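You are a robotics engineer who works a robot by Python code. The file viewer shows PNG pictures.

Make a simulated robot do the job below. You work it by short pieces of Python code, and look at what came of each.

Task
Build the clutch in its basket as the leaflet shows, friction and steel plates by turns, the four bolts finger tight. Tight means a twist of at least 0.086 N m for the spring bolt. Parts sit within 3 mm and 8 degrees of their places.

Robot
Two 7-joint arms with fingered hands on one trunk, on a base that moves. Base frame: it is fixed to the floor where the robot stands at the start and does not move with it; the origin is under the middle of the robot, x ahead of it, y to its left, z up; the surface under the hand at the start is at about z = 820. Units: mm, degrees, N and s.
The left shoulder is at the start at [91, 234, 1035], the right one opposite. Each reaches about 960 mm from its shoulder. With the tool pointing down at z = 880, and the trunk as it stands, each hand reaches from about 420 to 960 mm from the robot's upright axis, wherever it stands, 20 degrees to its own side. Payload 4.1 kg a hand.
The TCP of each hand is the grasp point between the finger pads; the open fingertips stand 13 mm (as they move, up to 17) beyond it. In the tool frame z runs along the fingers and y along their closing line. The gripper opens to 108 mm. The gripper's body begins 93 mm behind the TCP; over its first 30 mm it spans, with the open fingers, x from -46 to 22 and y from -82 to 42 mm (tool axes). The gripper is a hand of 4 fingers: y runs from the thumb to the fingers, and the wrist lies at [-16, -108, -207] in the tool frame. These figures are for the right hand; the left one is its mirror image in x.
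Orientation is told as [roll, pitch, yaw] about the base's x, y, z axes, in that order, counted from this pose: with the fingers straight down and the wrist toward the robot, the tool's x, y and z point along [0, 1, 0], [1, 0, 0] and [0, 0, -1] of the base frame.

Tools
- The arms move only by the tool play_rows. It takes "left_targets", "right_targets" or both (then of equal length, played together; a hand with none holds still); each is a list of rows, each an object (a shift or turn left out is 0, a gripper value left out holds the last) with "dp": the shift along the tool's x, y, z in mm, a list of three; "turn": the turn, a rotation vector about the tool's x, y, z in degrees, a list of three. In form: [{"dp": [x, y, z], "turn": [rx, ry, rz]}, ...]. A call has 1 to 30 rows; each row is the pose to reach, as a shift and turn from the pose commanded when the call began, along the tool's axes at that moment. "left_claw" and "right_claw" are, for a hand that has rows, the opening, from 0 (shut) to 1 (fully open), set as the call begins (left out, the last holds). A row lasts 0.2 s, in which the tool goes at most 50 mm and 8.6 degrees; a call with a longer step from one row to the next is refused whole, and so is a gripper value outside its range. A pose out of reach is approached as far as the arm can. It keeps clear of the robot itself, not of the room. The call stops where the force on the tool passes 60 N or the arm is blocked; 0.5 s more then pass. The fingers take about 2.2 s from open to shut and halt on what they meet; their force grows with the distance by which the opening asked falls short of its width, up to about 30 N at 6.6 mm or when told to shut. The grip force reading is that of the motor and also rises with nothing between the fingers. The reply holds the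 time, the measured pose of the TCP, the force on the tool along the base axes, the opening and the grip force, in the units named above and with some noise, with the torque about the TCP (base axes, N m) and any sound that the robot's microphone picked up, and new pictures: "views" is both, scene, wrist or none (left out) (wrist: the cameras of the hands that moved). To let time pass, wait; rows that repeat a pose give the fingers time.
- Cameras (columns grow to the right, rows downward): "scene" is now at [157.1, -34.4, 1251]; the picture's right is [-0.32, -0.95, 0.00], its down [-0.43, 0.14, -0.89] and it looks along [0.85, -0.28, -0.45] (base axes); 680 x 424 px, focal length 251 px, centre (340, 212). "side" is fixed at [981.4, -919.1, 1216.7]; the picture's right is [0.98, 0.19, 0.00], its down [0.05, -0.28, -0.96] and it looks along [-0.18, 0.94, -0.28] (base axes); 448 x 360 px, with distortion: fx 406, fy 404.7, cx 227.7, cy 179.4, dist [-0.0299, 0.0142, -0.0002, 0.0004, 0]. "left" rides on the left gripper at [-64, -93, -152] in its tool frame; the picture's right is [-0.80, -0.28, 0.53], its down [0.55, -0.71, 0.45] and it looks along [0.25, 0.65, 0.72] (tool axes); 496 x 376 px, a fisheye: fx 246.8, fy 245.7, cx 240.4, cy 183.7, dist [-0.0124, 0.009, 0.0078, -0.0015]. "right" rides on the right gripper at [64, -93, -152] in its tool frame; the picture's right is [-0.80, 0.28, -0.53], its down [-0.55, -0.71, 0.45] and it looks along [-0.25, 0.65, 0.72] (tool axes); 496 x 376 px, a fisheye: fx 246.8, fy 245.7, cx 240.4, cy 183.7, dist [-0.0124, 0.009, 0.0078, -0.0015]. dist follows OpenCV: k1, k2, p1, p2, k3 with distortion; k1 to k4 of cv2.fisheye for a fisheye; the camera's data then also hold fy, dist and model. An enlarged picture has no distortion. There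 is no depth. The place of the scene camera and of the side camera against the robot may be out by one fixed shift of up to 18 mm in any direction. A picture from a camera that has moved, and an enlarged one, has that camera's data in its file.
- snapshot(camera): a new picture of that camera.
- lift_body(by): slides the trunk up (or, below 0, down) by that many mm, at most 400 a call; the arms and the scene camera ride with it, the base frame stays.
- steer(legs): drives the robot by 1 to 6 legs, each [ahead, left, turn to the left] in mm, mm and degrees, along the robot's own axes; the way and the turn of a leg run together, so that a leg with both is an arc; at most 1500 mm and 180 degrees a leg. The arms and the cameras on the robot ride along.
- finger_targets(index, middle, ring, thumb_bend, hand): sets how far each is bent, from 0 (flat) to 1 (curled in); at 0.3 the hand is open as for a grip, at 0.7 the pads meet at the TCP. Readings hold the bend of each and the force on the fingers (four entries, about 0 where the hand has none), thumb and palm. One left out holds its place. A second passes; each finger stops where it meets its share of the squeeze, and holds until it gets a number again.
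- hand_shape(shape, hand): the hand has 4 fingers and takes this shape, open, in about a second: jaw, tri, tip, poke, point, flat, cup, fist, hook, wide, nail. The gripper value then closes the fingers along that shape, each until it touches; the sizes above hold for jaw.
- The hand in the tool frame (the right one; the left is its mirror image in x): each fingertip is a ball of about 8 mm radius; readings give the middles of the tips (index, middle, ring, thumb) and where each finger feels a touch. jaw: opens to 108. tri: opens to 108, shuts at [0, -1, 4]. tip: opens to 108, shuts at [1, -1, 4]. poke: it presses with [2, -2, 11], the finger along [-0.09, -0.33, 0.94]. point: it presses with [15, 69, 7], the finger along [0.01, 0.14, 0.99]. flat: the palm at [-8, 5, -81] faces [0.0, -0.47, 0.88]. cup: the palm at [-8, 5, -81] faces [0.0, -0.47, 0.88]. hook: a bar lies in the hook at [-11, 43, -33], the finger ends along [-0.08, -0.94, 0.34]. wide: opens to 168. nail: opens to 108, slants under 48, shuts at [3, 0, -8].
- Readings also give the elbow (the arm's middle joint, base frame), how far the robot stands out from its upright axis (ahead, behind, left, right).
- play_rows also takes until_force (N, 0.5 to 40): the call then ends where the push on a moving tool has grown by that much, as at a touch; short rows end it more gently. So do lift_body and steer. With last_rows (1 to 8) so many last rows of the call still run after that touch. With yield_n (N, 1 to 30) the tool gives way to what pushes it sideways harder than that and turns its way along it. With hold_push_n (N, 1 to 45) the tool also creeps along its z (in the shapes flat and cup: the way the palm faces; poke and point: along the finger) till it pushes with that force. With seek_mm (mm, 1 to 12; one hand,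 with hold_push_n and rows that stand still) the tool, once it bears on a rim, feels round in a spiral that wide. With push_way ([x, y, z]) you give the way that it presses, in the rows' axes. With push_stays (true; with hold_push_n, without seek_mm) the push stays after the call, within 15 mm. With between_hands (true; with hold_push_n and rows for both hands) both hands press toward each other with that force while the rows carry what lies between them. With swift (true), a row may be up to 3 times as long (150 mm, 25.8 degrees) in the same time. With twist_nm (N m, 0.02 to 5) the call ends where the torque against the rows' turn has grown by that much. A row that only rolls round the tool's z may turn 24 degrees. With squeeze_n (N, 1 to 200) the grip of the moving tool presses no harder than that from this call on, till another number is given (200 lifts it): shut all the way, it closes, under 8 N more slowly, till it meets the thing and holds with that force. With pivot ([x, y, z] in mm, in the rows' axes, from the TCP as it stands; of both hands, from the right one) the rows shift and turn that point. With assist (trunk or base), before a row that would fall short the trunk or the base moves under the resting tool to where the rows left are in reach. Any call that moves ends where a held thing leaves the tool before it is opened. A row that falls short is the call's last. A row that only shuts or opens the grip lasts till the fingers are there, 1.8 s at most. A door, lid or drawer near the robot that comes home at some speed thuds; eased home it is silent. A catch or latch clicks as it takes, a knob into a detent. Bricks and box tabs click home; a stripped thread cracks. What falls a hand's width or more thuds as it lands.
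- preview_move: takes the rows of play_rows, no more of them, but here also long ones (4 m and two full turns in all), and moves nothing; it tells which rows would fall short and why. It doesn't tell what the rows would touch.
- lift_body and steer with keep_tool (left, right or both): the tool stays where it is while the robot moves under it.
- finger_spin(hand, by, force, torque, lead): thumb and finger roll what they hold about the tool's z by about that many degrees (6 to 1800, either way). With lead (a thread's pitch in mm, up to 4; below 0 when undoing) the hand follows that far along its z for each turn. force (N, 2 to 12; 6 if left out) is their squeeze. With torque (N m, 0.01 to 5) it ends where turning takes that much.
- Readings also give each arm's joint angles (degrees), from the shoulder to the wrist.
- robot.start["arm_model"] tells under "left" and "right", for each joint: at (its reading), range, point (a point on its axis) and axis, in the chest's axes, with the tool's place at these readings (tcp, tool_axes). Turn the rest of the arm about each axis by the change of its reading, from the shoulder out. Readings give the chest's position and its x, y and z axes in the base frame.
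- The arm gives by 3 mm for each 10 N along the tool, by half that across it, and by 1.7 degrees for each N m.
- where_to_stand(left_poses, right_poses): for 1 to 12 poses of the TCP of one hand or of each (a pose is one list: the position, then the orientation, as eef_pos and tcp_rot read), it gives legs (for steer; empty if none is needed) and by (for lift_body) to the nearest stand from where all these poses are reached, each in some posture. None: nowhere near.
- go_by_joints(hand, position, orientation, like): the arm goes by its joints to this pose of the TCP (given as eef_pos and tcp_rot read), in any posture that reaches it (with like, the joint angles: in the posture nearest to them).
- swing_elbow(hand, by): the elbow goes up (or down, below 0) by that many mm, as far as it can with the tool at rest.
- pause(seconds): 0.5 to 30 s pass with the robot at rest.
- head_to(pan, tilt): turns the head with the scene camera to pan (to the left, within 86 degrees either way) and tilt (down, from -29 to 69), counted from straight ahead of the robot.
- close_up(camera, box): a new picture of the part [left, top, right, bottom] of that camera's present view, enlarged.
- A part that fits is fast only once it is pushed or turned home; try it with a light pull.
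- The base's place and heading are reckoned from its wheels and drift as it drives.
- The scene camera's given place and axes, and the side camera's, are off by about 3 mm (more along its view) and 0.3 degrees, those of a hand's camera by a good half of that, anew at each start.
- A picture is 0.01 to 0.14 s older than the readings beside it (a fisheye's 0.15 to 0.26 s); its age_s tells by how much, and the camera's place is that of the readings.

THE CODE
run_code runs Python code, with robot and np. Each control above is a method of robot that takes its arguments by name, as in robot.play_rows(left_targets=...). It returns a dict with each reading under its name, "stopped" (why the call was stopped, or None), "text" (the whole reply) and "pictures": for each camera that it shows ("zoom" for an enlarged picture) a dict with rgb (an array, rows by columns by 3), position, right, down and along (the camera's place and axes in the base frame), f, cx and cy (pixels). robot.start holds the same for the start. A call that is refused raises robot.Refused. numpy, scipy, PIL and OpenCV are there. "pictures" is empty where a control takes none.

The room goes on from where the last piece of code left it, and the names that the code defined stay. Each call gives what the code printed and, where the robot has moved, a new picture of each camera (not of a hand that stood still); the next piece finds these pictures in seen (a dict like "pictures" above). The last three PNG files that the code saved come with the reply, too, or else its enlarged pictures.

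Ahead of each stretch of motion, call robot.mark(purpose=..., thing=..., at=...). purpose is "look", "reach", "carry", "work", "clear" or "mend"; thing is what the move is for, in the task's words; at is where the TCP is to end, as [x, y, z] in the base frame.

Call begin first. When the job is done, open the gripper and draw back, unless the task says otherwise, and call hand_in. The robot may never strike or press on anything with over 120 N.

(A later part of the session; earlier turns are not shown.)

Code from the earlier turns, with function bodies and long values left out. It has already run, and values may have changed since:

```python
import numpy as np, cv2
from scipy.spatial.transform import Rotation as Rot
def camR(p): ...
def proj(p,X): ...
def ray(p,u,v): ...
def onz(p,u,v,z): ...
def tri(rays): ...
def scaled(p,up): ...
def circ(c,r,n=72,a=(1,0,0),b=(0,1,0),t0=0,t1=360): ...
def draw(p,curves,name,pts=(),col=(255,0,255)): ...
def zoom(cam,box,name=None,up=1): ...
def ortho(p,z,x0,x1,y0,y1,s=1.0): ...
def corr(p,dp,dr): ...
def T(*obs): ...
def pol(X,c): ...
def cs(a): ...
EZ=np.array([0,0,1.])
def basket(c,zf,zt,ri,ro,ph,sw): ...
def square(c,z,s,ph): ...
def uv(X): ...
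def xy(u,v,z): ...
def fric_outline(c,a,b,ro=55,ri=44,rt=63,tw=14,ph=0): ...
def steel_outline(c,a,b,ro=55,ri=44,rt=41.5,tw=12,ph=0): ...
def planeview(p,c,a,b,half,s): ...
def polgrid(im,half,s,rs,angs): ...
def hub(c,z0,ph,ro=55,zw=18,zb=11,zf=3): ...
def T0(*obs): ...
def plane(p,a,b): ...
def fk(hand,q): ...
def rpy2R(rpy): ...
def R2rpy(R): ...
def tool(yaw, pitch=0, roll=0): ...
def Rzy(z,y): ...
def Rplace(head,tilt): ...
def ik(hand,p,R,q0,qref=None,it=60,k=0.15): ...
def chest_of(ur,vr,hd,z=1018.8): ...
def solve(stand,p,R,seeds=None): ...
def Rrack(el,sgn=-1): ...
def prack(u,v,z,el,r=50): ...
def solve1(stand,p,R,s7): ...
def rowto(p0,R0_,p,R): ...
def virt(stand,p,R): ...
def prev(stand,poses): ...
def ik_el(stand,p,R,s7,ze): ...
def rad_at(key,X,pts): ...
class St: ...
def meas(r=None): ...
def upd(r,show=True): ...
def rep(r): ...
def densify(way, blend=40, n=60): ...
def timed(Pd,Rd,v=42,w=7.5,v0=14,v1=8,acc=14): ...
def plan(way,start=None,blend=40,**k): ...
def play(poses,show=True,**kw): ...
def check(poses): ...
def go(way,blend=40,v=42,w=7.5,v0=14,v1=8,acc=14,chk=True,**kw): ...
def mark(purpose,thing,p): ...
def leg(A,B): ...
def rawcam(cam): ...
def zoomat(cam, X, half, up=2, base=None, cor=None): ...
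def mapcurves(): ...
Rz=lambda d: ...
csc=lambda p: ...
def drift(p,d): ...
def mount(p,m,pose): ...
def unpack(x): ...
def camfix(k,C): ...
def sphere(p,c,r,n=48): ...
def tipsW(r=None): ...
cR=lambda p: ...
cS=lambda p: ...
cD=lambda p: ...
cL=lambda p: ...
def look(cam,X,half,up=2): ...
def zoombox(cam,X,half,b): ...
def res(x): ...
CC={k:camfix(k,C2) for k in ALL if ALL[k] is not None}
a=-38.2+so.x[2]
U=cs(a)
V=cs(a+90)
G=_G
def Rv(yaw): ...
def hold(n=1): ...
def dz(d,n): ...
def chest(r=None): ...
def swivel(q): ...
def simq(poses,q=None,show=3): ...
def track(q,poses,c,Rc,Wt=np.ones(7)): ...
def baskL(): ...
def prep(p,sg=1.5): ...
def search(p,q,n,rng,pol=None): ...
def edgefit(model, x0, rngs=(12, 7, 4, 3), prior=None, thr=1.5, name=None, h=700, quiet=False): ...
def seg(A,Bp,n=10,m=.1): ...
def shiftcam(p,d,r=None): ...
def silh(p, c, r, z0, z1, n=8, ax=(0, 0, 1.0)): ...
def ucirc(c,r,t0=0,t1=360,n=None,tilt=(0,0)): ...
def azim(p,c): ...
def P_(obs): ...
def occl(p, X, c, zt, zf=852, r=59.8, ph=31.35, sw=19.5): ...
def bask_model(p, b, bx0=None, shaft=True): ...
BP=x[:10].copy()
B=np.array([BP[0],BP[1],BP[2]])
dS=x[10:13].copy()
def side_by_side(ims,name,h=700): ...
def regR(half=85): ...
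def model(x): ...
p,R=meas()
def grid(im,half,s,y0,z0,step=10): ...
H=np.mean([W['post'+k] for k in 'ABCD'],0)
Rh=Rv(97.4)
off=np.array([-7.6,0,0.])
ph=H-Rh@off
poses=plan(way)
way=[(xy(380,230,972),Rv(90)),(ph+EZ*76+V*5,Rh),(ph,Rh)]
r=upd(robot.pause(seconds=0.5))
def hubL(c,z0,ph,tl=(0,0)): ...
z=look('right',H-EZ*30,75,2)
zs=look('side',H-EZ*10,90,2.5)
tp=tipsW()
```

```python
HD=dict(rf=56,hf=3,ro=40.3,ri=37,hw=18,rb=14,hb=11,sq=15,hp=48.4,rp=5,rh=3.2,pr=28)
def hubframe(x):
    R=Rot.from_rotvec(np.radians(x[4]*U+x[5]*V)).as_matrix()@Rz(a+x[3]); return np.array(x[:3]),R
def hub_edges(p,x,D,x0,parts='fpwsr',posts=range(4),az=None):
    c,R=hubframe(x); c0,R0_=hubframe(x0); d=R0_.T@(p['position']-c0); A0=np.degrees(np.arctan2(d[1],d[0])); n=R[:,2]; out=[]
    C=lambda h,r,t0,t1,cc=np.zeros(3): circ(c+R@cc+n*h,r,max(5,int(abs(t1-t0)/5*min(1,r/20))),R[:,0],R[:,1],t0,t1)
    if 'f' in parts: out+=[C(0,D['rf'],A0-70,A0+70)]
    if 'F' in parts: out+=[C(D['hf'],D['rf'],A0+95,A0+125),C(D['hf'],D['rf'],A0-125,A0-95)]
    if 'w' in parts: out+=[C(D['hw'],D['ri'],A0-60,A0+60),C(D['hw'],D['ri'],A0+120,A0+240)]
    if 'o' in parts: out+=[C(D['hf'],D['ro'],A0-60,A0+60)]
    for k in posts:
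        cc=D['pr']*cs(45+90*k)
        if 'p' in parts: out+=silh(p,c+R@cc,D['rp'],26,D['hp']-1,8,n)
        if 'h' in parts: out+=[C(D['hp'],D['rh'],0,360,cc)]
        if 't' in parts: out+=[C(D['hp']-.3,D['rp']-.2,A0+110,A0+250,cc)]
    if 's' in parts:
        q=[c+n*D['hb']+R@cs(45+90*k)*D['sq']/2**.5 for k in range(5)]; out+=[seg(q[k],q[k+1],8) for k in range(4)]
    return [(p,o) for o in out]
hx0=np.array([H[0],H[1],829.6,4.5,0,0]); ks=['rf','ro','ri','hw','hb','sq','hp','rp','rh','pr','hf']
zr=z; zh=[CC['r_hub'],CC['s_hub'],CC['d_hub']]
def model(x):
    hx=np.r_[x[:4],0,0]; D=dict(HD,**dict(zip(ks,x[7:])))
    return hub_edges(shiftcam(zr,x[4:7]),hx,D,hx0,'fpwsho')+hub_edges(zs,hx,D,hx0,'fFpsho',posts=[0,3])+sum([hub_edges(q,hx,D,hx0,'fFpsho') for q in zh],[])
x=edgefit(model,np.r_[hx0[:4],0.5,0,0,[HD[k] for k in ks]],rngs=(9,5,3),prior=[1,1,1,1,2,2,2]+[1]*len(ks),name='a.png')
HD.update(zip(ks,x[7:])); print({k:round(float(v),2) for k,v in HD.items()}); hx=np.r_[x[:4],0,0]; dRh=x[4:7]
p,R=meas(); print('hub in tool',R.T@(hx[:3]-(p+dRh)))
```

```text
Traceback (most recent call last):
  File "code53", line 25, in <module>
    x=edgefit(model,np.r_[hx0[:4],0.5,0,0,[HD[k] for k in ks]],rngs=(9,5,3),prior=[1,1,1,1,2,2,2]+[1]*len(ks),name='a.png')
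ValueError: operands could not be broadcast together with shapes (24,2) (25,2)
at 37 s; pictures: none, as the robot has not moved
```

```python
def hub_edges(p,x,D,x0,parts='fpwsr',posts=range(4),az=None):
    c,R=hubframe(x); c0,R0_=hubframe(x0); d=R0_.T@(p['position']-c0); A0=np.degrees(np.arctan2(d[1],d[0])); n=R[:,2]; out=[]
    C=lambda h,r,t0,t1,cc=np.zeros(3),m=22: circ(c+R@cc+n*h,r,m,R[:,0],R[:,1],t0,t1)
    if 'f' in parts: out+=[C(0,D['rf'],A0-70,A0+70)]
    if 'F' in parts: out+=[C(D['hf'],D['rf'],A0+95,A0+125,m=6),C(D['hf'],D['rf'],A0-125,A0-95,m=6)]
    if 'w' in parts: out+=[C(D['hw'],D['ri'],A0-60,A0+60),C(D['hw'],D['ri'],A0+120,A0+240)]
    if 'o' in parts: out+=[C(D['hf'],D['ro'],A0-60,A0+60)]
    for k in posts:
        cc=D['pr']*cs(45+90*k)
        if 'p' in parts: out+=silh(p,c+R@cc,D['rp'],26,D['hp']-1,8,n)
        if 'h' in parts: out+=[C(D['hp'],D['rh'],0,340,cc,12)]
        if 't' in parts: out+=[C(D['hp']-.3,D['rp']-.2,A0+110,A0+250,cc,7)]
    if 's' in parts:
        q=[c+n*D['hb']+R@cs(45+90*k)*D['sq']/2**.5 for k in range(5)]; out+=[seg(q[k],q[k+1],8) for k in range(4)]
    return [(p,o) for o in out]
x=edgefit(model,np.r_[hx0[:4],0.5,0,0,[HD[k] for k in ks]],rngs=(9,5,3),prior=[1,1,1,1,2,2,2]+[1]*len(ks))
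HD.update(zip(ks,x[7:])); print({k:round(float(v),2) for k,v in HD.items()}); hx=np.r_[x[:4],0,0]; dRh=x[4:7]
p,R=meas(); print('hub in tool',R.T@(hx[:3]-(p+dRh)))
q=shiftcam(zr,dRh); draw(q,[e[1] for e in hub_edges(q,hx,HD,hx,'fpwsho')],'a.png');
```

```text
fit [ 711.36 -303.95  831.11    4.45    1.27   -0.53   -1.14   55.47   40.81   36.93   17.34    9.67   15.02   46.71    4.96    3.02   27.95    1.49] med 0.46 n 975
{'rf': 55.47, 'hf': 1.49, 'ro': 40.81, 'ri': 36.93, 'hw': 17.34, 'rb': 14.0, 'hb': 9.67, 'sq': 15.02, 'hp': 46.71, 'rp': 4.96, 'rh': 3.02, 'pr': 27.95}
hub in tool [-5.47 -0.41 63.27]
at 37 s; pictures: a.png
```

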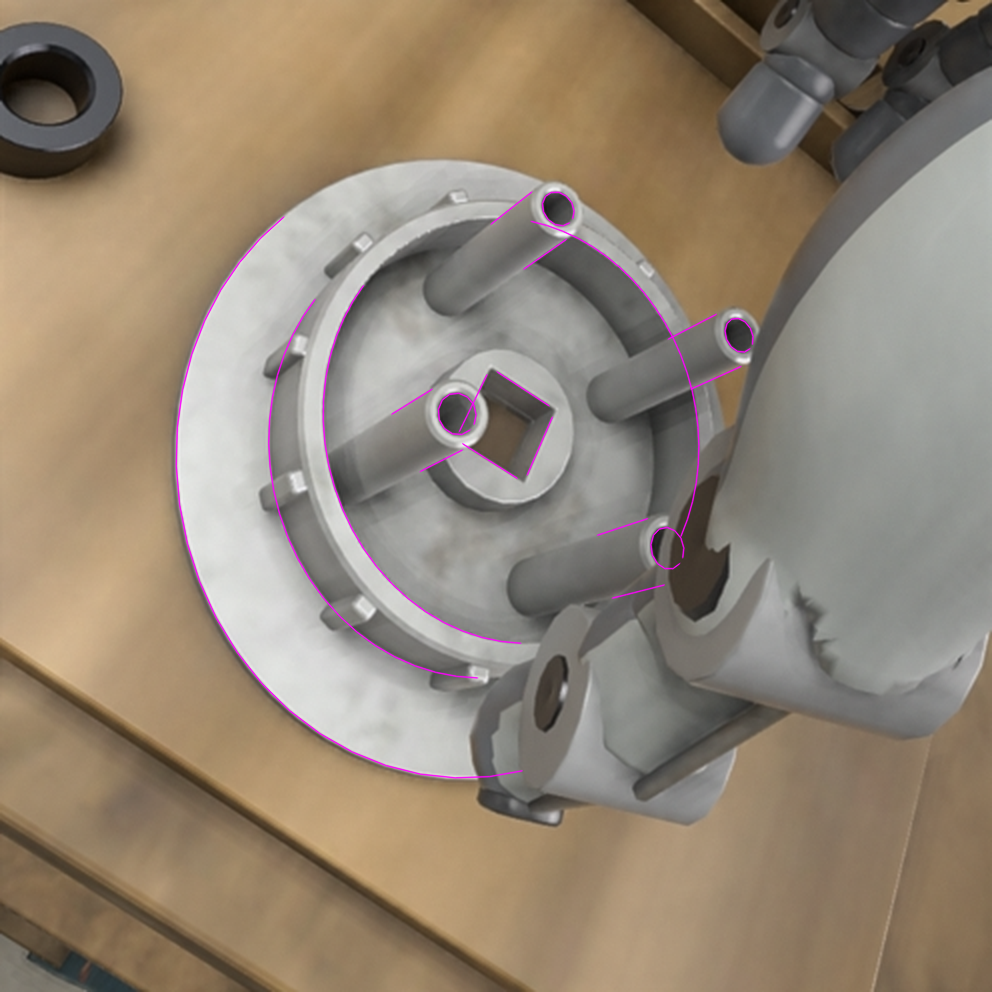

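```python
p_,R_=G.cmd; d=R_@np.array([1.8,-0.4,0])
r=go([(p_+d-EZ*20,R_),(p_+d-EZ*48,R_)],v=16,v0=10,v1=4,blend=8); print(r['right_bend'])
r=upd(robot.pause(seconds=0.5))
zr=look('right',H-EZ*30,75,2)
dRh=edgefit(lambda x:hub_edges(shiftcam(zr,x),hx,HD,hx,'fpwsho',posts=[1,2]),dRh,rngs=(9,5,3),prior=[2,2,2])
p,R=meas(); print('hub in tool',R.T@(hx[:3]-(p+dRh)))
q=shiftcam(zr,dRh); tp=[t+dRh for t in tipsW()]; draw(q,[e[1] for e in hub_edges(q,hx,HD,hx,'fpwsho',posts=[1,2])]+[sphere(q,t,8) for t in tp],'a.png')
zs=look('scene',H-EZ*20,90,2); draw(zs,[sphere(zs,t,8) for t in tp],'b.png');
```

```text
t 38.7 stop None | uv [375.42  85.42 847.3 ] rpy [-0.1   0.1  97.29] F [-0.4, 0.2, 0.4] M [0.03, -0.01, -0.01] w 118.6 ff [0.1, 0.0, 0.0, 0.1, 0.0, 0.0]
   tips [[9.9, 76.6, -4.4], [-10.1, 55.1, 3.7], [-28.3, 63.6, -4.4], [-5.4, -54.9, 2.4]] q [66.3, 92.8, -56.0, 139.0, -111.5, 69.6, -112.3] elb [ 716. -131. 1108.] chest z 1019.1
   >> right joints allow a turn about the tool's z of: [310.0, -30.0]
[0.2, 0.35, 0.3, 0.35]
t 39.2 stop None | uv [375.34  85.36 847.6 ] rpy [-0.1   0.1  97.29] F [0.8, -0.2, 0.3] M [-0.01, 0.0, -0.01] w 118.7 ff [0.1, 0.0, 0.0, 0.0, 0.0, 0.0]
   tips [[9.9, 76.6, -4.4], [-10.1, 55.1, 3.7], [-29.3, 68.4, -3.9], [-7.1, -55.3, 3.8]] q [66.3, 92.9, -56.0, 139.0, -111.5, 69.6, -112.3] elb [ 716. -131. 1108.] chest z 1019.1
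   >> right_mean force: [0.27, -0.01, -0.18]
fit [ 0.54 -0.13 -0.27] med 0.38 n 151
hub in tool [-9.12 -0.42 16.24]
at 39 s; pictures: scene, right, side, a.png, b.png
```

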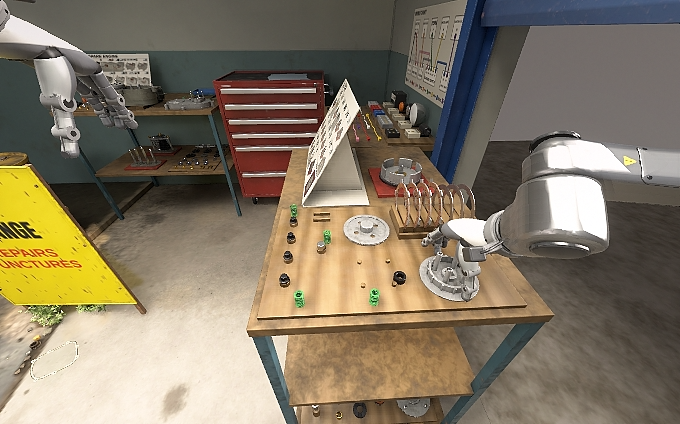

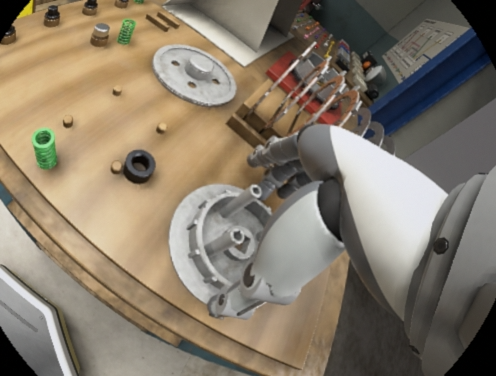

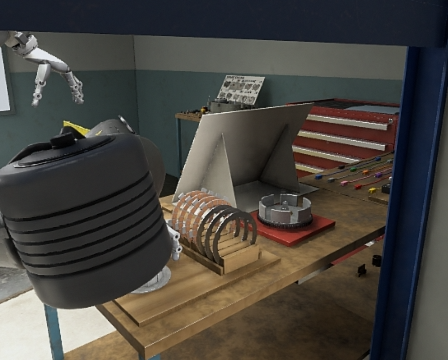

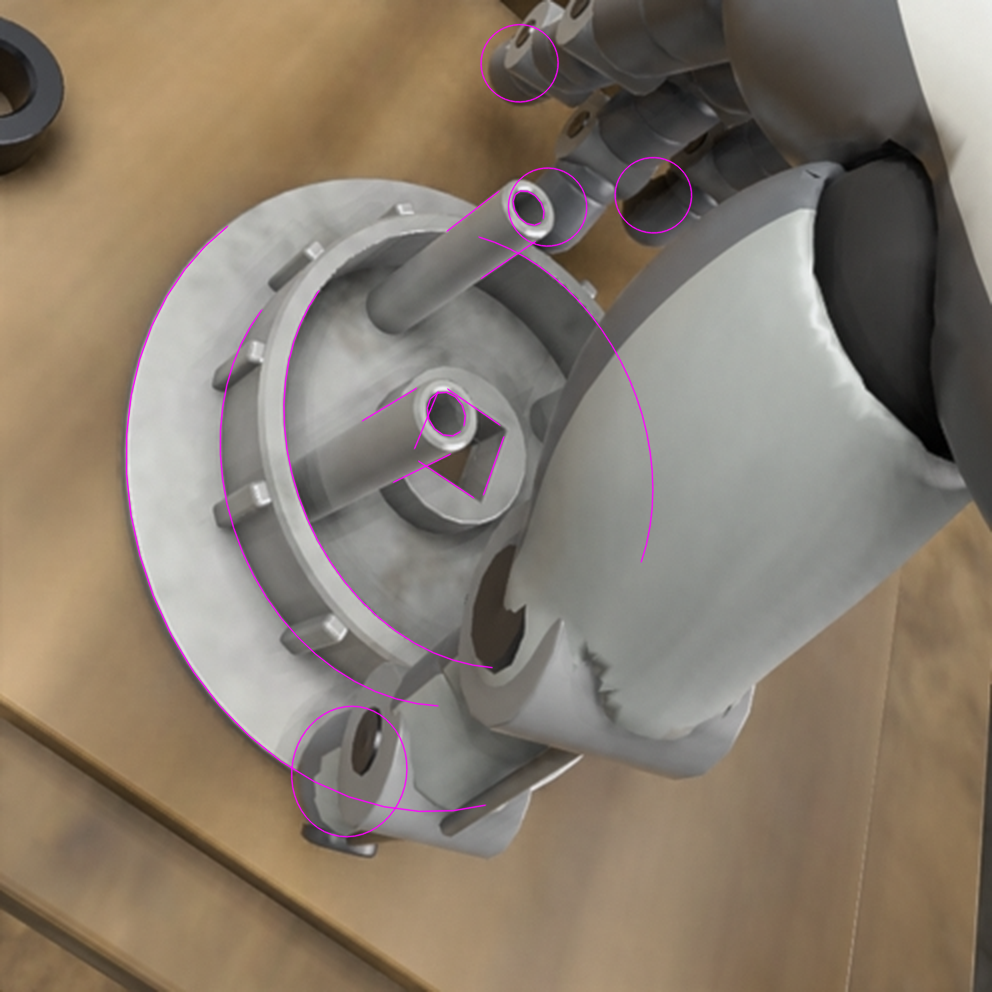

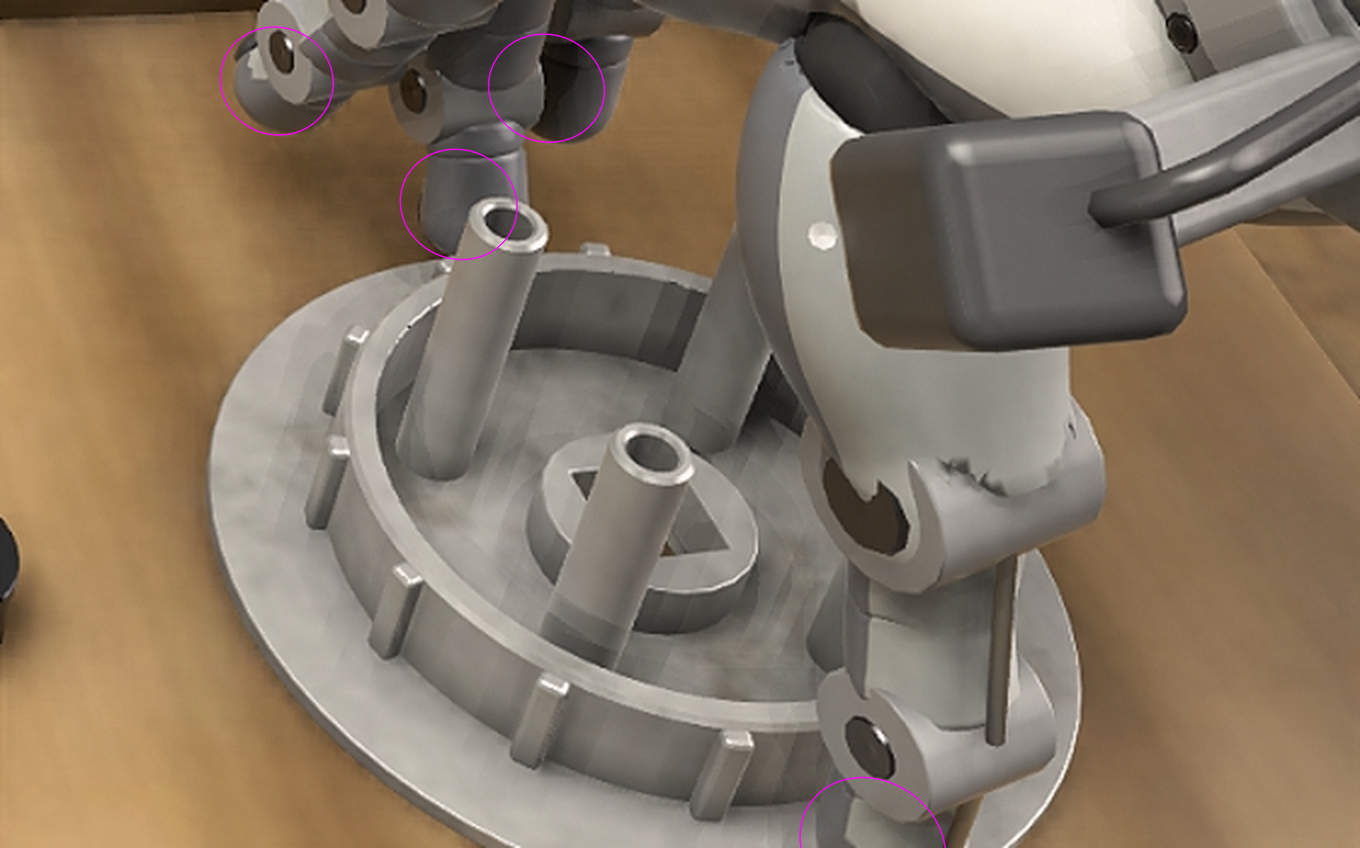

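```python
d_=edgefit(lambda x:hub_edges(shiftcam(zs,x),hx,HD,hx,'fFpsho',posts=[1,2]),[0,0,0],rngs=(14,9,5,3),prior=[2,2,2])
q=shiftcam(zs,d_); draw(q,[e[1] for e in hub_edges(q,hx,HD,hx,'fFpsho',posts=[1,2])]+[sphere(q,t,7) for t in tp],'b.png'); print(G.r['chest position'],G.r['chest axes'],zs['position'],zs['along'],CC['s1']['position'],CC['s1']['along'])
```

```text
fit [ 0.35  0.37 -0.8 ] med 0.43 n 129
[237.7, -531.8, 1019.1] [[0.5302, 0.8478, -0.0033], [-0.8478, 0.5302, 0.0002], [0.0019, 0.0027, 1.0]] [ 335.97 -414.74 1229.79] [ 0.52  0.62 -0.59] [ 335.77 -413.34 1229.69] [ 0.52  0.62 -0.59]
at 39 s; pictures: b.png
```

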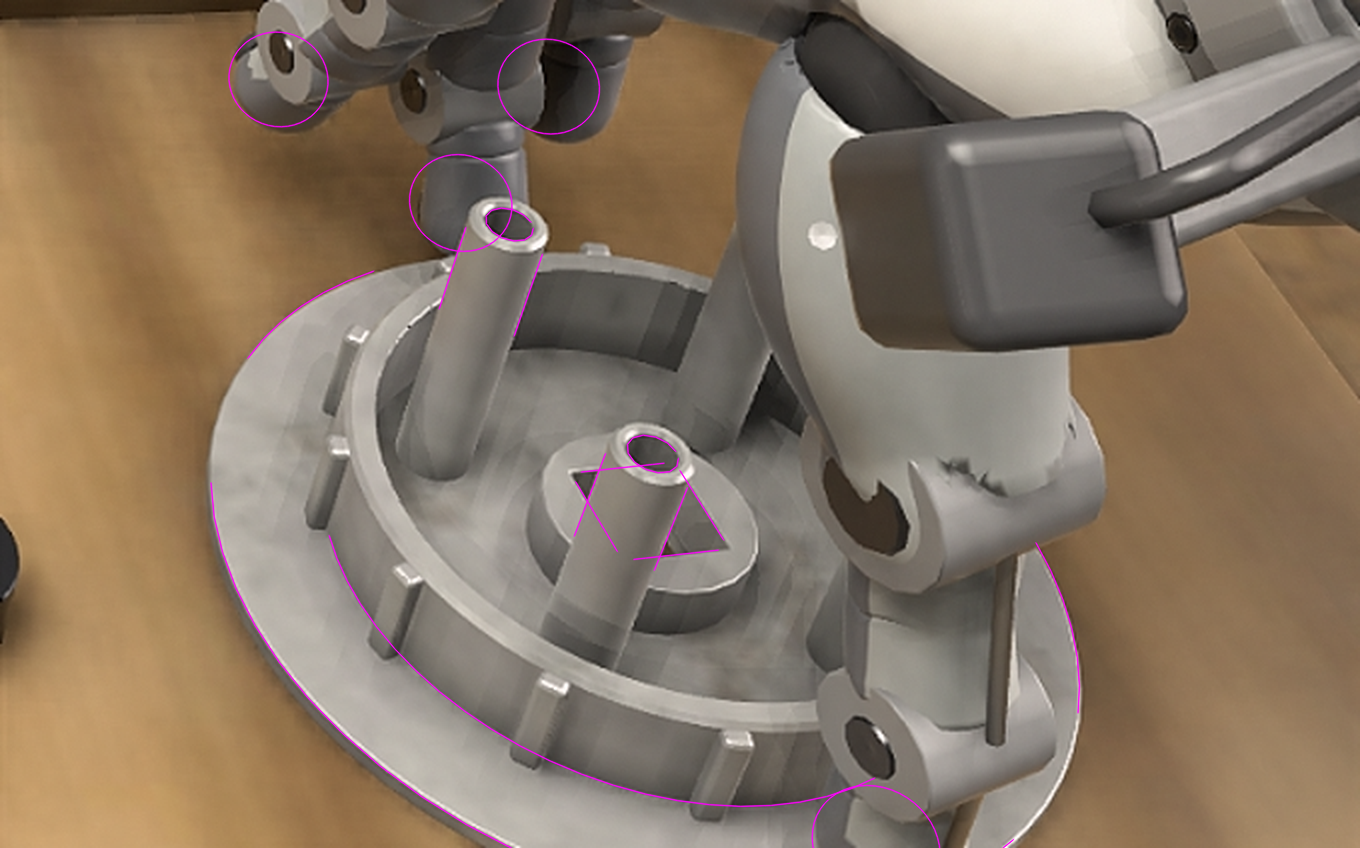

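```python
r=upd(robot.finger_targets(middle=0.55,thumb_bend=0.55,hand='right')); print(r['right_bend'])
```

```text
t 40.4 stop None | uv [375.45  84.06 848.4 ] rpy [-0.1   0.6  97.29] F [0.2, -1.2, 2.8] M [-0.18, 0.1, -0.02] w 105.5 ff [0.0, 8.9, 0.0, 0.1, 10.1, 0.0]
   tips [[9.9, 76.6, -4.4], [-9.3, 51.1, 4.8], [-29.8, 78.2, -5.4], [-5.1, -42.0, 4.4]] q [66.4, 92.9, -56.0, 138.9, -111.0, 69.7, -112.5] elb [ 716. -131. 1108.] chest z 1019.1
   >> right_mean force: [-0.21, -0.84, 1.43] | right_touch: [-, [-8.4, 46.0, 3.5], -, [-4.9, -36.0, 4.4]]
[0.2, 0.38, 0.2, 0.32]
at 40 s; pictures: scene, right, side
```

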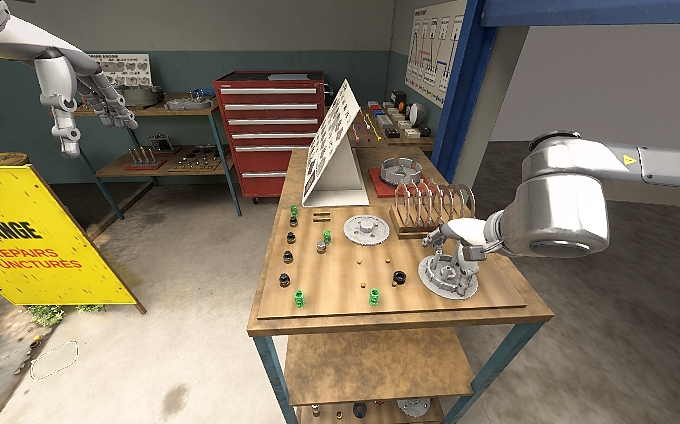

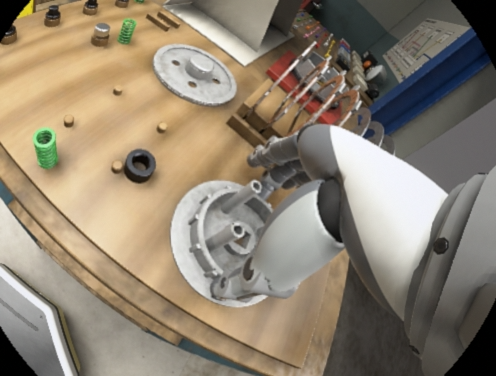

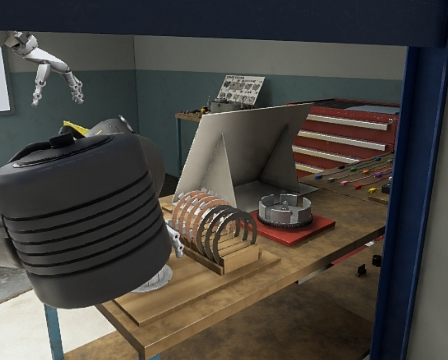

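```python
mark('carry','hub',[B[0],B[1],872])
r=go([(G.cmd[0]+EZ*45,G.cmd[1])],v=14,v0=5,v1=6,acc=5); print(r['right_bend'])
r=upd(robot.pause(seconds=0.5))
p,R=meas(); h0=np.r_[p+R@[-7.5,5,16.8],4.5,0,0]
zr=look('right',h0[:3]+EZ*15,75,2); zs=look('scene',h0[:3]+EZ*20,90,2)
hx1=edgefit(lambda x:hub_edges(zr,x,HD,h0,'fpwsho',posts=[1,2])+hub_edges(zs,x,HD,h0,'fFpsho',posts=[1,2]),h0,rngs=(20,12,7,4,3),name='a.png')
print('hub in tool',R.T@(hx1[:3]-p))
```

```text
t 42.0 stop None | uv [376.29  84.44 892.7 ] rpy [ 0.    0.2  97.29] F [-1.1, 0.2, -2.4] M [0.0, 0.04, 0.02] w 105.4 ff [0.0, 9.4, 0.0, 0.0, 9.5, 0.0]
   tips [[9.9, 76.6, -4.4], [-9.3, 51.1, 4.8], [-29.8, 78.2, -5.4], [-5.1, -42.0, 4.4]] q [70.4, 94.8, -52.7, 137.2, -103.4, 72.0, -116.2] elb [ 713. -134. 1125.] chest z 1019.1
   >> right_touch: [-, [-9.8, 45.6, 4.5], -, [-4.7, -35.9, 3.9]] | right joints allow a turn about the tool's z of: [310.0, -30.0]
[0.2, 0.38, 0.2, 0.32]
t 42.5 stop None | uv [376.35  84.36 892.6 ] rpy [ 0.    0.2  97.29] F [-0.3, -0.3, -1.8] M [-0.01, 0.03, 0.02] w 105.4 ff [0.1, 9.4, 0.0, 0.0, 9.4, 0.0]
   tips [[9.9, 76.6, -4.4], [-9.3, 51.1, 4.8], [-29.8, 78.2, -5.4], [-5.1, -42.0, 4.4]] q [70.4, 94.9, -52.7, 137.2, -103.4, 72.0, -116.2] elb [ 713. -134. 1125.] chest z 1019.1
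   >> right_mean force: [-0.01, -0.05, -1.76] | right_touch: [-, [-8.7, 45.9, 3.7], -, [-4.3, -36.7, 4.9]]
fit [ 712.05 -299.91  876.65    5.29    1.5    -0.37] med 0.79 n 218
hub in tool [-7.41  4.73 15.93]
at 43 s; pictures: scene, right, side, a.png
```

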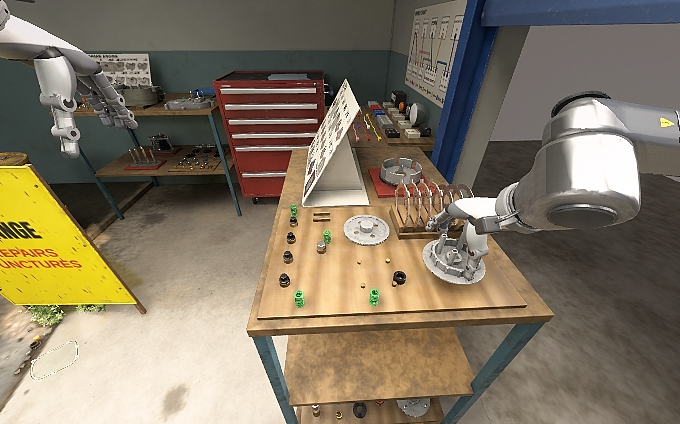

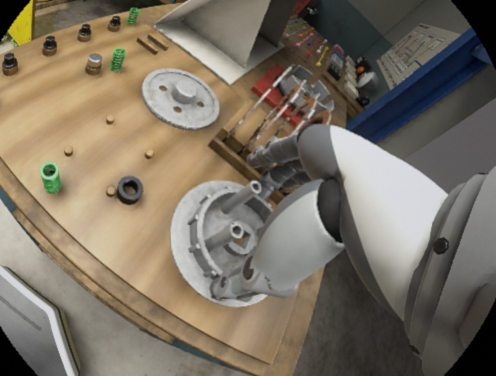

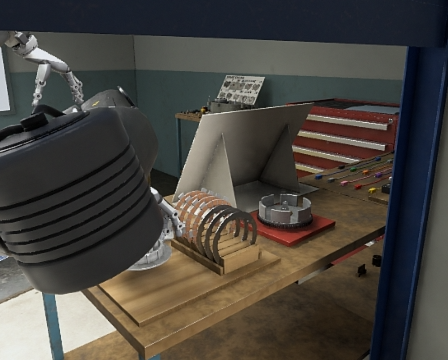

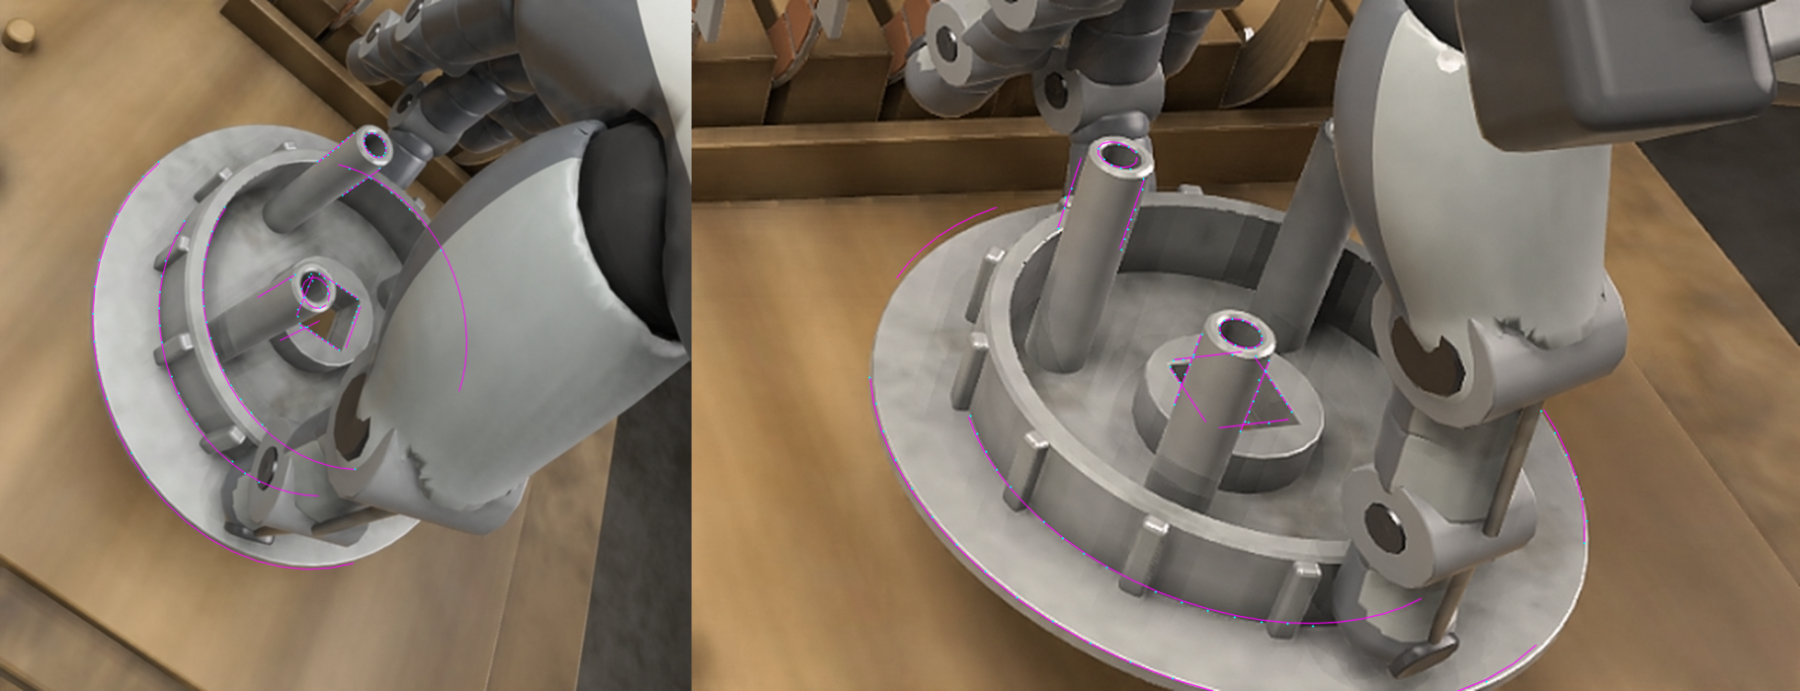

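```python
hrel=R.T@(hx1[:3]-p)
Rb=Rv(93.6); pb=B+EZ*13-Rb@hrel
p_,R_=G.cmd
way=[(np.array([p_[0],p_[1],976.])+V*12,Rv(95)),(xy(378,230,980),Rv(90)),(xy(377,385,978),Rv(88)),(pb+EZ*35,Rv(92)),(pb,Rb)]
poses=plan(way,blend=30,v=36,acc=10,v0=10,v1=6); print(len(poses),check(poses)); o=simq(poses,show=3)
print(min(uv(p)[2] for p,R in poses if 125<uv(p)[1]<360))
```

```text
16 True
q [  72   95  -52  136 -102   73 -117] elb [ 716. -135. 1127.] wr [ 405.  -19. 1113.] e 0.0 sw -96
q [  79   90  -50  124  -96   81 -123] elb [ 701. -108. 1137.] wr [ 400.   22. 1184.] e 0.0 sw -90
q [  80   80  -54  106 -102   82 -129] elb [ 669.  -47. 1119.] wr [ 394.  127. 1187.] e 0.0 sw -88
q [  83   69  -56   85 -107   80 -140] elb [ 621.    8. 1106.] wr [ 391.  233. 1185.] e 0.0 sw -86
q [  84   56  -57   59 -108   72 -156] elb [ 558.   58. 1087.] wr [ 395.  337. 1162.] e 0.0 sw -84
q [  81   52  -57   51 -107   67 -163] elb [ 540.   70. 1062.] wr [ 400.  367. 1117.] e 0.0 sw -83
976.9685833677007
at 43 s; pictures: scene, side
```

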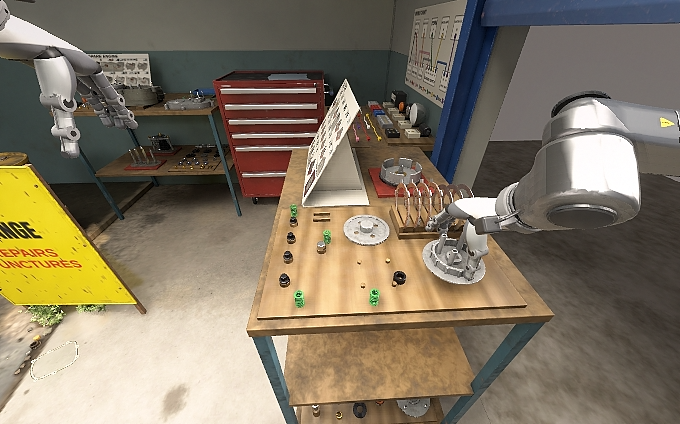

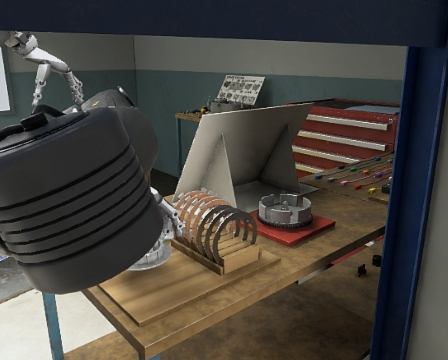

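```python
r=play(poses); r=upd(robot.pause(seconds=0.5))
def views(c,hr=75,hs=85,hd=75): return look('right',c,hr,2),look('scene',c,hs,2),look('side',c,hd,2.5)
p,R=meas(); h0=np.r_[p+R@hrel,1.6,1.5,-.4]
zr,zs,zd=views(B+EZ*15,85,100,85)
dS=edgefit(lambda x:bask_model(shiftcam(zs,x),BP,shaft=False),dS,rngs=(8,5,3),prior=[.7]*3)
dR=edgefit(lambda x:bask_model(shiftcam(zr,x),BP,shaft=False),[0,0,0],rngs=(14,8,5,3),prior=[2]*3)
zr=shiftcam(zr,dR); zs=shiftcam(zs,dS)
hx1=edgefit(lambda x:hub_edges(zr,x,HD,h0,'fpwsho',posts=[1,2])+hub_edges(zs,x,HD,h0,'fFpho',posts=[1,2])+hub_edges(zd,x,HD,h0,'fFpho',posts=[0,3]),h0,rngs=(20,12,7,4,3))
print('hub rel',uv(hx1[:3])-uv(B),hx1[3:])
for q,n,pt in ((zr,'a.png','fpwsho'),(zs,'b.png','fFpho'),(zd,'c.png','fFpho')):
    draw(q,[e[1] for e in hub_edges(q,hx1,HD,hx1,pt)]+[(e[1],(0,255,255)) for e in bask_model(q,BP)],n)
```

```text
t 46.2 stop None | uv [376.35 474.1  909.8 ] rpy [ 0.2  -0.2  93.49] F [-0.3, -0.6, -0.9] M [0.02, 0.01, -0.01] w 105.0 ff [0.1, 9.2, 0.0, 0.0, 9.2, 0.0]
   tips [[9.9, 76.6, -4.4], [-9.3, 51.1, 4.8], [-30.1, 78.4, -6.5], [-4.9, -41.1, 5.1]] q [81.5, 53.5, -58.5, 52.7, -106.0, 66.3, -161.7] elb [ 545.   65. 1065.] chest z 1017.5
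   >> right_touch: [-, [-8.8, 46.7, 4.0], -, [-4.6, -35.9, 4.5]] | right joints allow a turn about the tool's z of: [80.0, 0.0]
t 46.7 stop None | uv [376.27 474.54 910.  ] rpy [ 0.3  -0.2  93.49] F [-0.9, 0.6, -1.5] M [-0.03, 0.0, -0.01] w 105.0 ff [0.0, 9.2, 0.0, 0.0, 9.3, 0.0]
   tips [[9.9, 76.6, -4.4], [-9.3, 51.1, 4.8], [-30.1, 78.4, -6.5], [-4.9, -41.1, 5.1]] q [81.5, 53.4, -58.5, 52.5, -106.0, 66.3, -161.8] elb [ 545.   65. 1065.] chest z 1017.4
   >> right_mean force: [0.05, -0.08, -2.4] | right_touch: [-, [-9.6, 46.2, 4.2], -, [-4.3, -35.4, 2.9]]
fit [ 0.01 -0.23 -0.25] med 0.63 n 152
fit [-0.28 -0.66 -1.83] med 0.48 n 152
fit [946.9   10.26 890.21  -0.51   0.65   0.37] med 0.69 n 371
hub rel [-0.35  0.09  9.17] [-0.51  0.65  0.37]
at 47 s; pictures: scene, right, side, a.png, b.png, c.png
```

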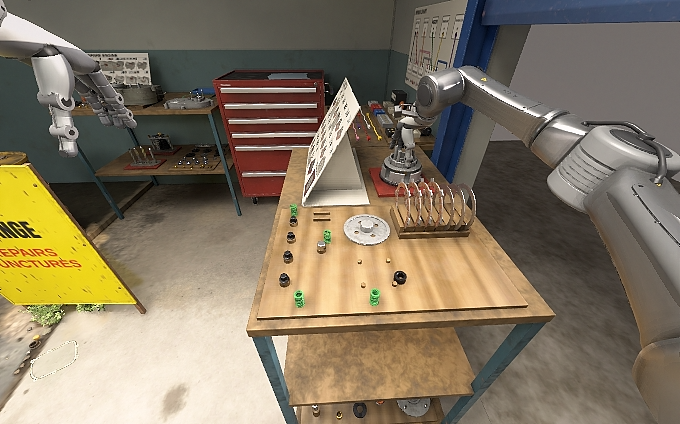

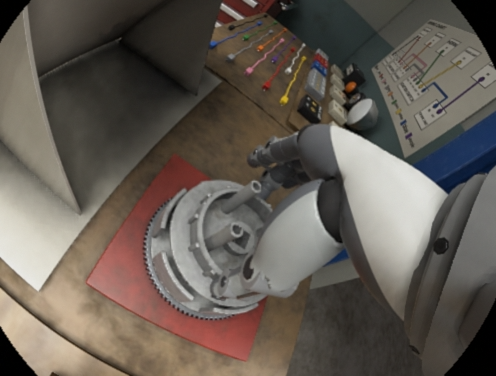

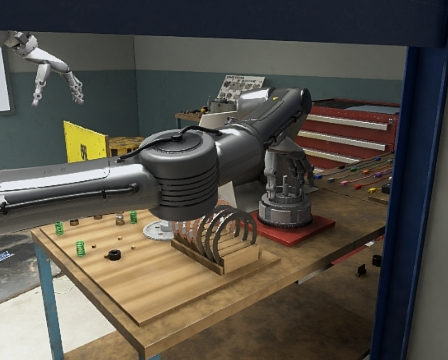

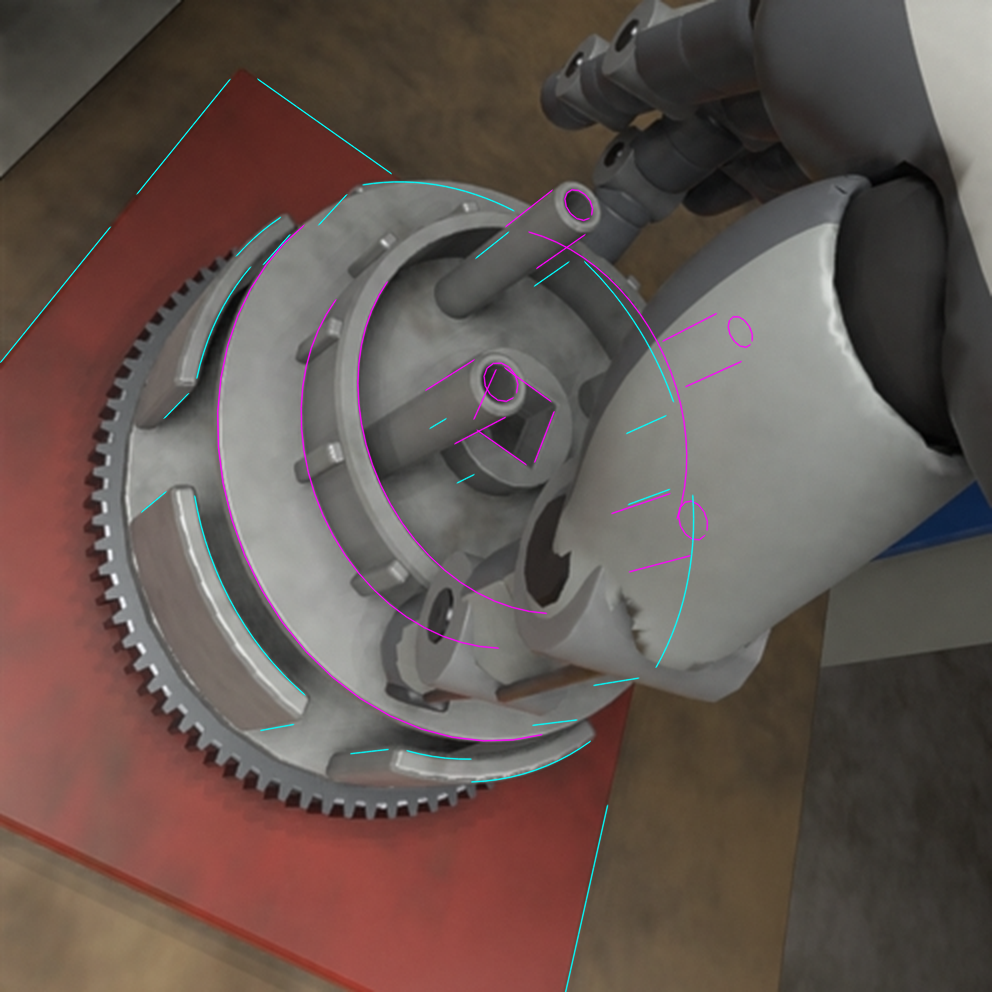

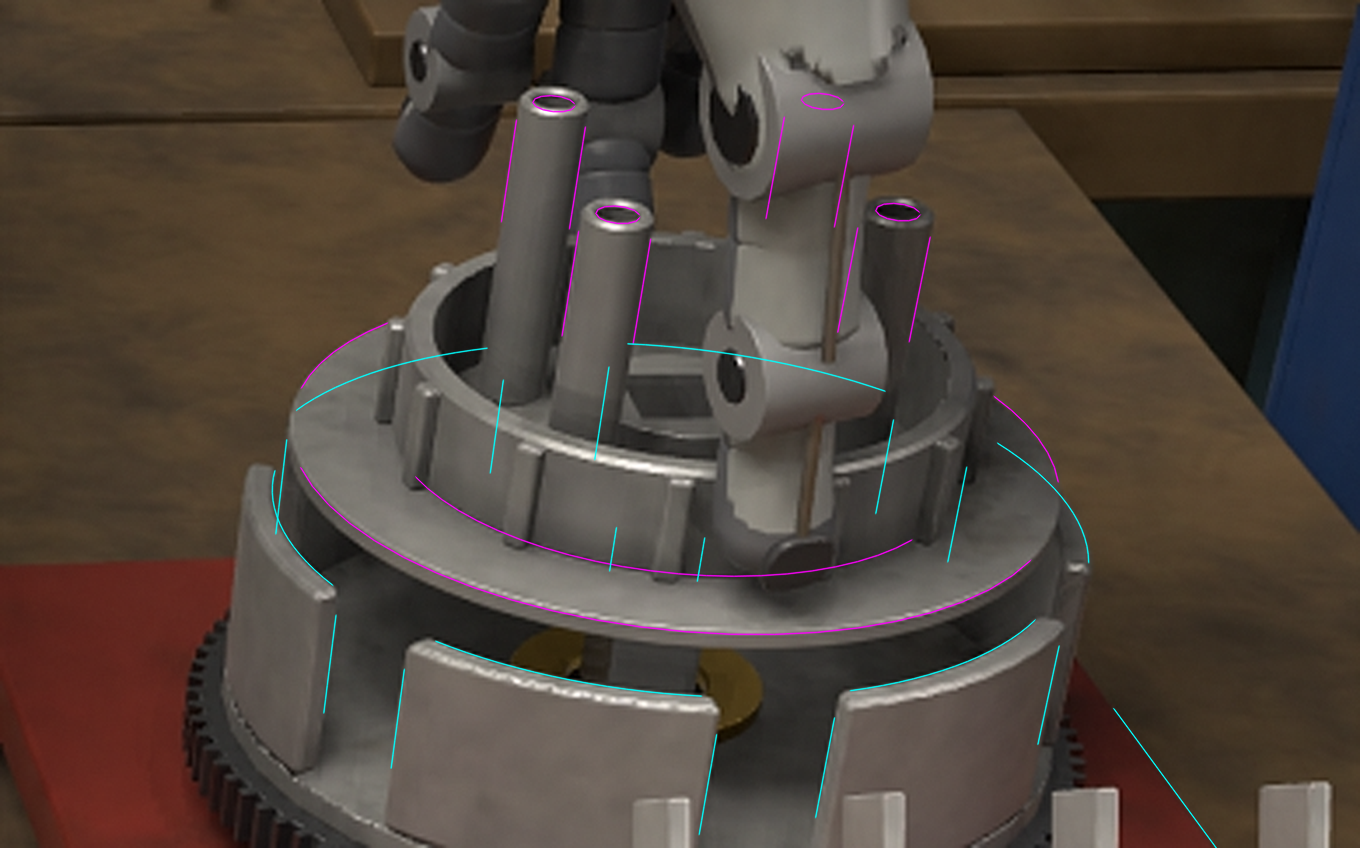

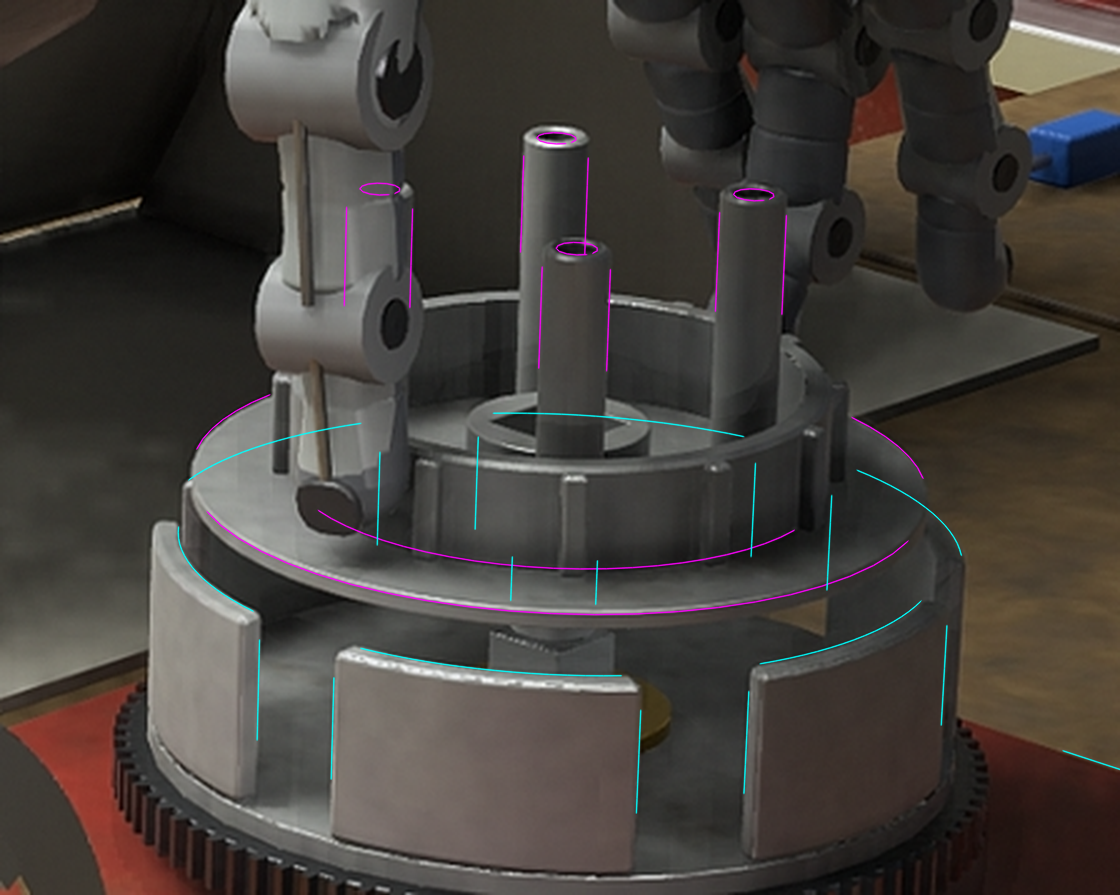

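```python
def moved(pose,pivot,d,rv):
    p,R=pose; Q=Rot.from_rotvec(np.radians(rv)).as_matrix(); return (pivot+Q@(p-pivot)+d,Q@R)
d=B-hx1[:3]; d[2]=0; c0=G.cmd; m0=meas(); hA=hx1.copy()
poses=[moved(c0,hx1[:3],d*f-EZ*h,[0,0,2.0*f]) for f,h in ((.6,2.5),(1,6),(1,10),(1,14),(1,17.5),(1,20.3))]
r=play(poses,until_force=5); r=upd(robot.pause(seconds=0.5),False)
def hubmeas(h0):
    global dS,dR
    zr,zs,zd=views(B+EZ*5,85,100,85)
    dS=edgefit(lambda x:bask_model(shiftcam(zs,x),BP,shaft=False),dS,rngs=(8,5,3),prior=[.7]*3,quiet=True)
    dR=edgefit(lambda x:bask_model(shiftcam(zr,x),BP,shaft=False),dR,rngs=(14,8,5,3),prior=[2]*3)
    zr=shiftcam(zr,dR); zs=shiftcam(zs,dS)
    h=edgefit(lambda x:hub_edges(zr,x,HD,h0,'pwsho',posts=[1,2])+hub_edges(zs,x,HD,h0,'phw',posts=[1,2,3])+hub_edges(zd,x,HD,h0,'phw',posts=[0,1,3]),h0,rngs=(16,10,6,4,3))
    print('hub rel',uv(h[:3])-uv(B),h[3:])
    side_by_side([draw(q,[e[1] for e in hub_edges(q,h,HD,h,'pwsh')],None) for q in (zr,zd)],'a.png',800)
    return h
hx1=hubmeas(np.r_[hA[:3]+meas()[0]-m0[0],1.5,hA[4:]])
```

```text
t 48.4 stop None | uv [377.55 474.01 889.2 ] rpy [ 0.2   0.   95.19] F [0.1, 0.6, -1.7] M [0.03, 0.0, -0.01] w 104.8 ff [0.1, 9.4, 0.1, 0.0, 9.4, 0.1]
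   tips [[9.9, 76.6, -4.4], [-9.3, 51.1, 4.8], [-30.1, 78.4, -6.5], [-4.2, -41.1, 5.5]] q [79.4, 53.5, -58.4, 53.0, -105.3, 64.4, -163.7] elb [ 551.   67. 1053.] chest z 1017.4
   >> right_touch: [-, [-8.7, 46.0, 3.7], -, [-3.6, -34.4, 4.6]] | right joints allow a turn about the tool's z of: [80.0, 0.0]
fit [-0.31 -0.18 -1.65] med 0.51 n 158
fit [947.55   9.14 869.79   1.09   0.81   0.89] med 0.5 n 360
hub rel [  0.84  -0.41 -11.25] [1.09 0.81 0.89]
at 49 s; pictures: scene, right, side, a.png
```

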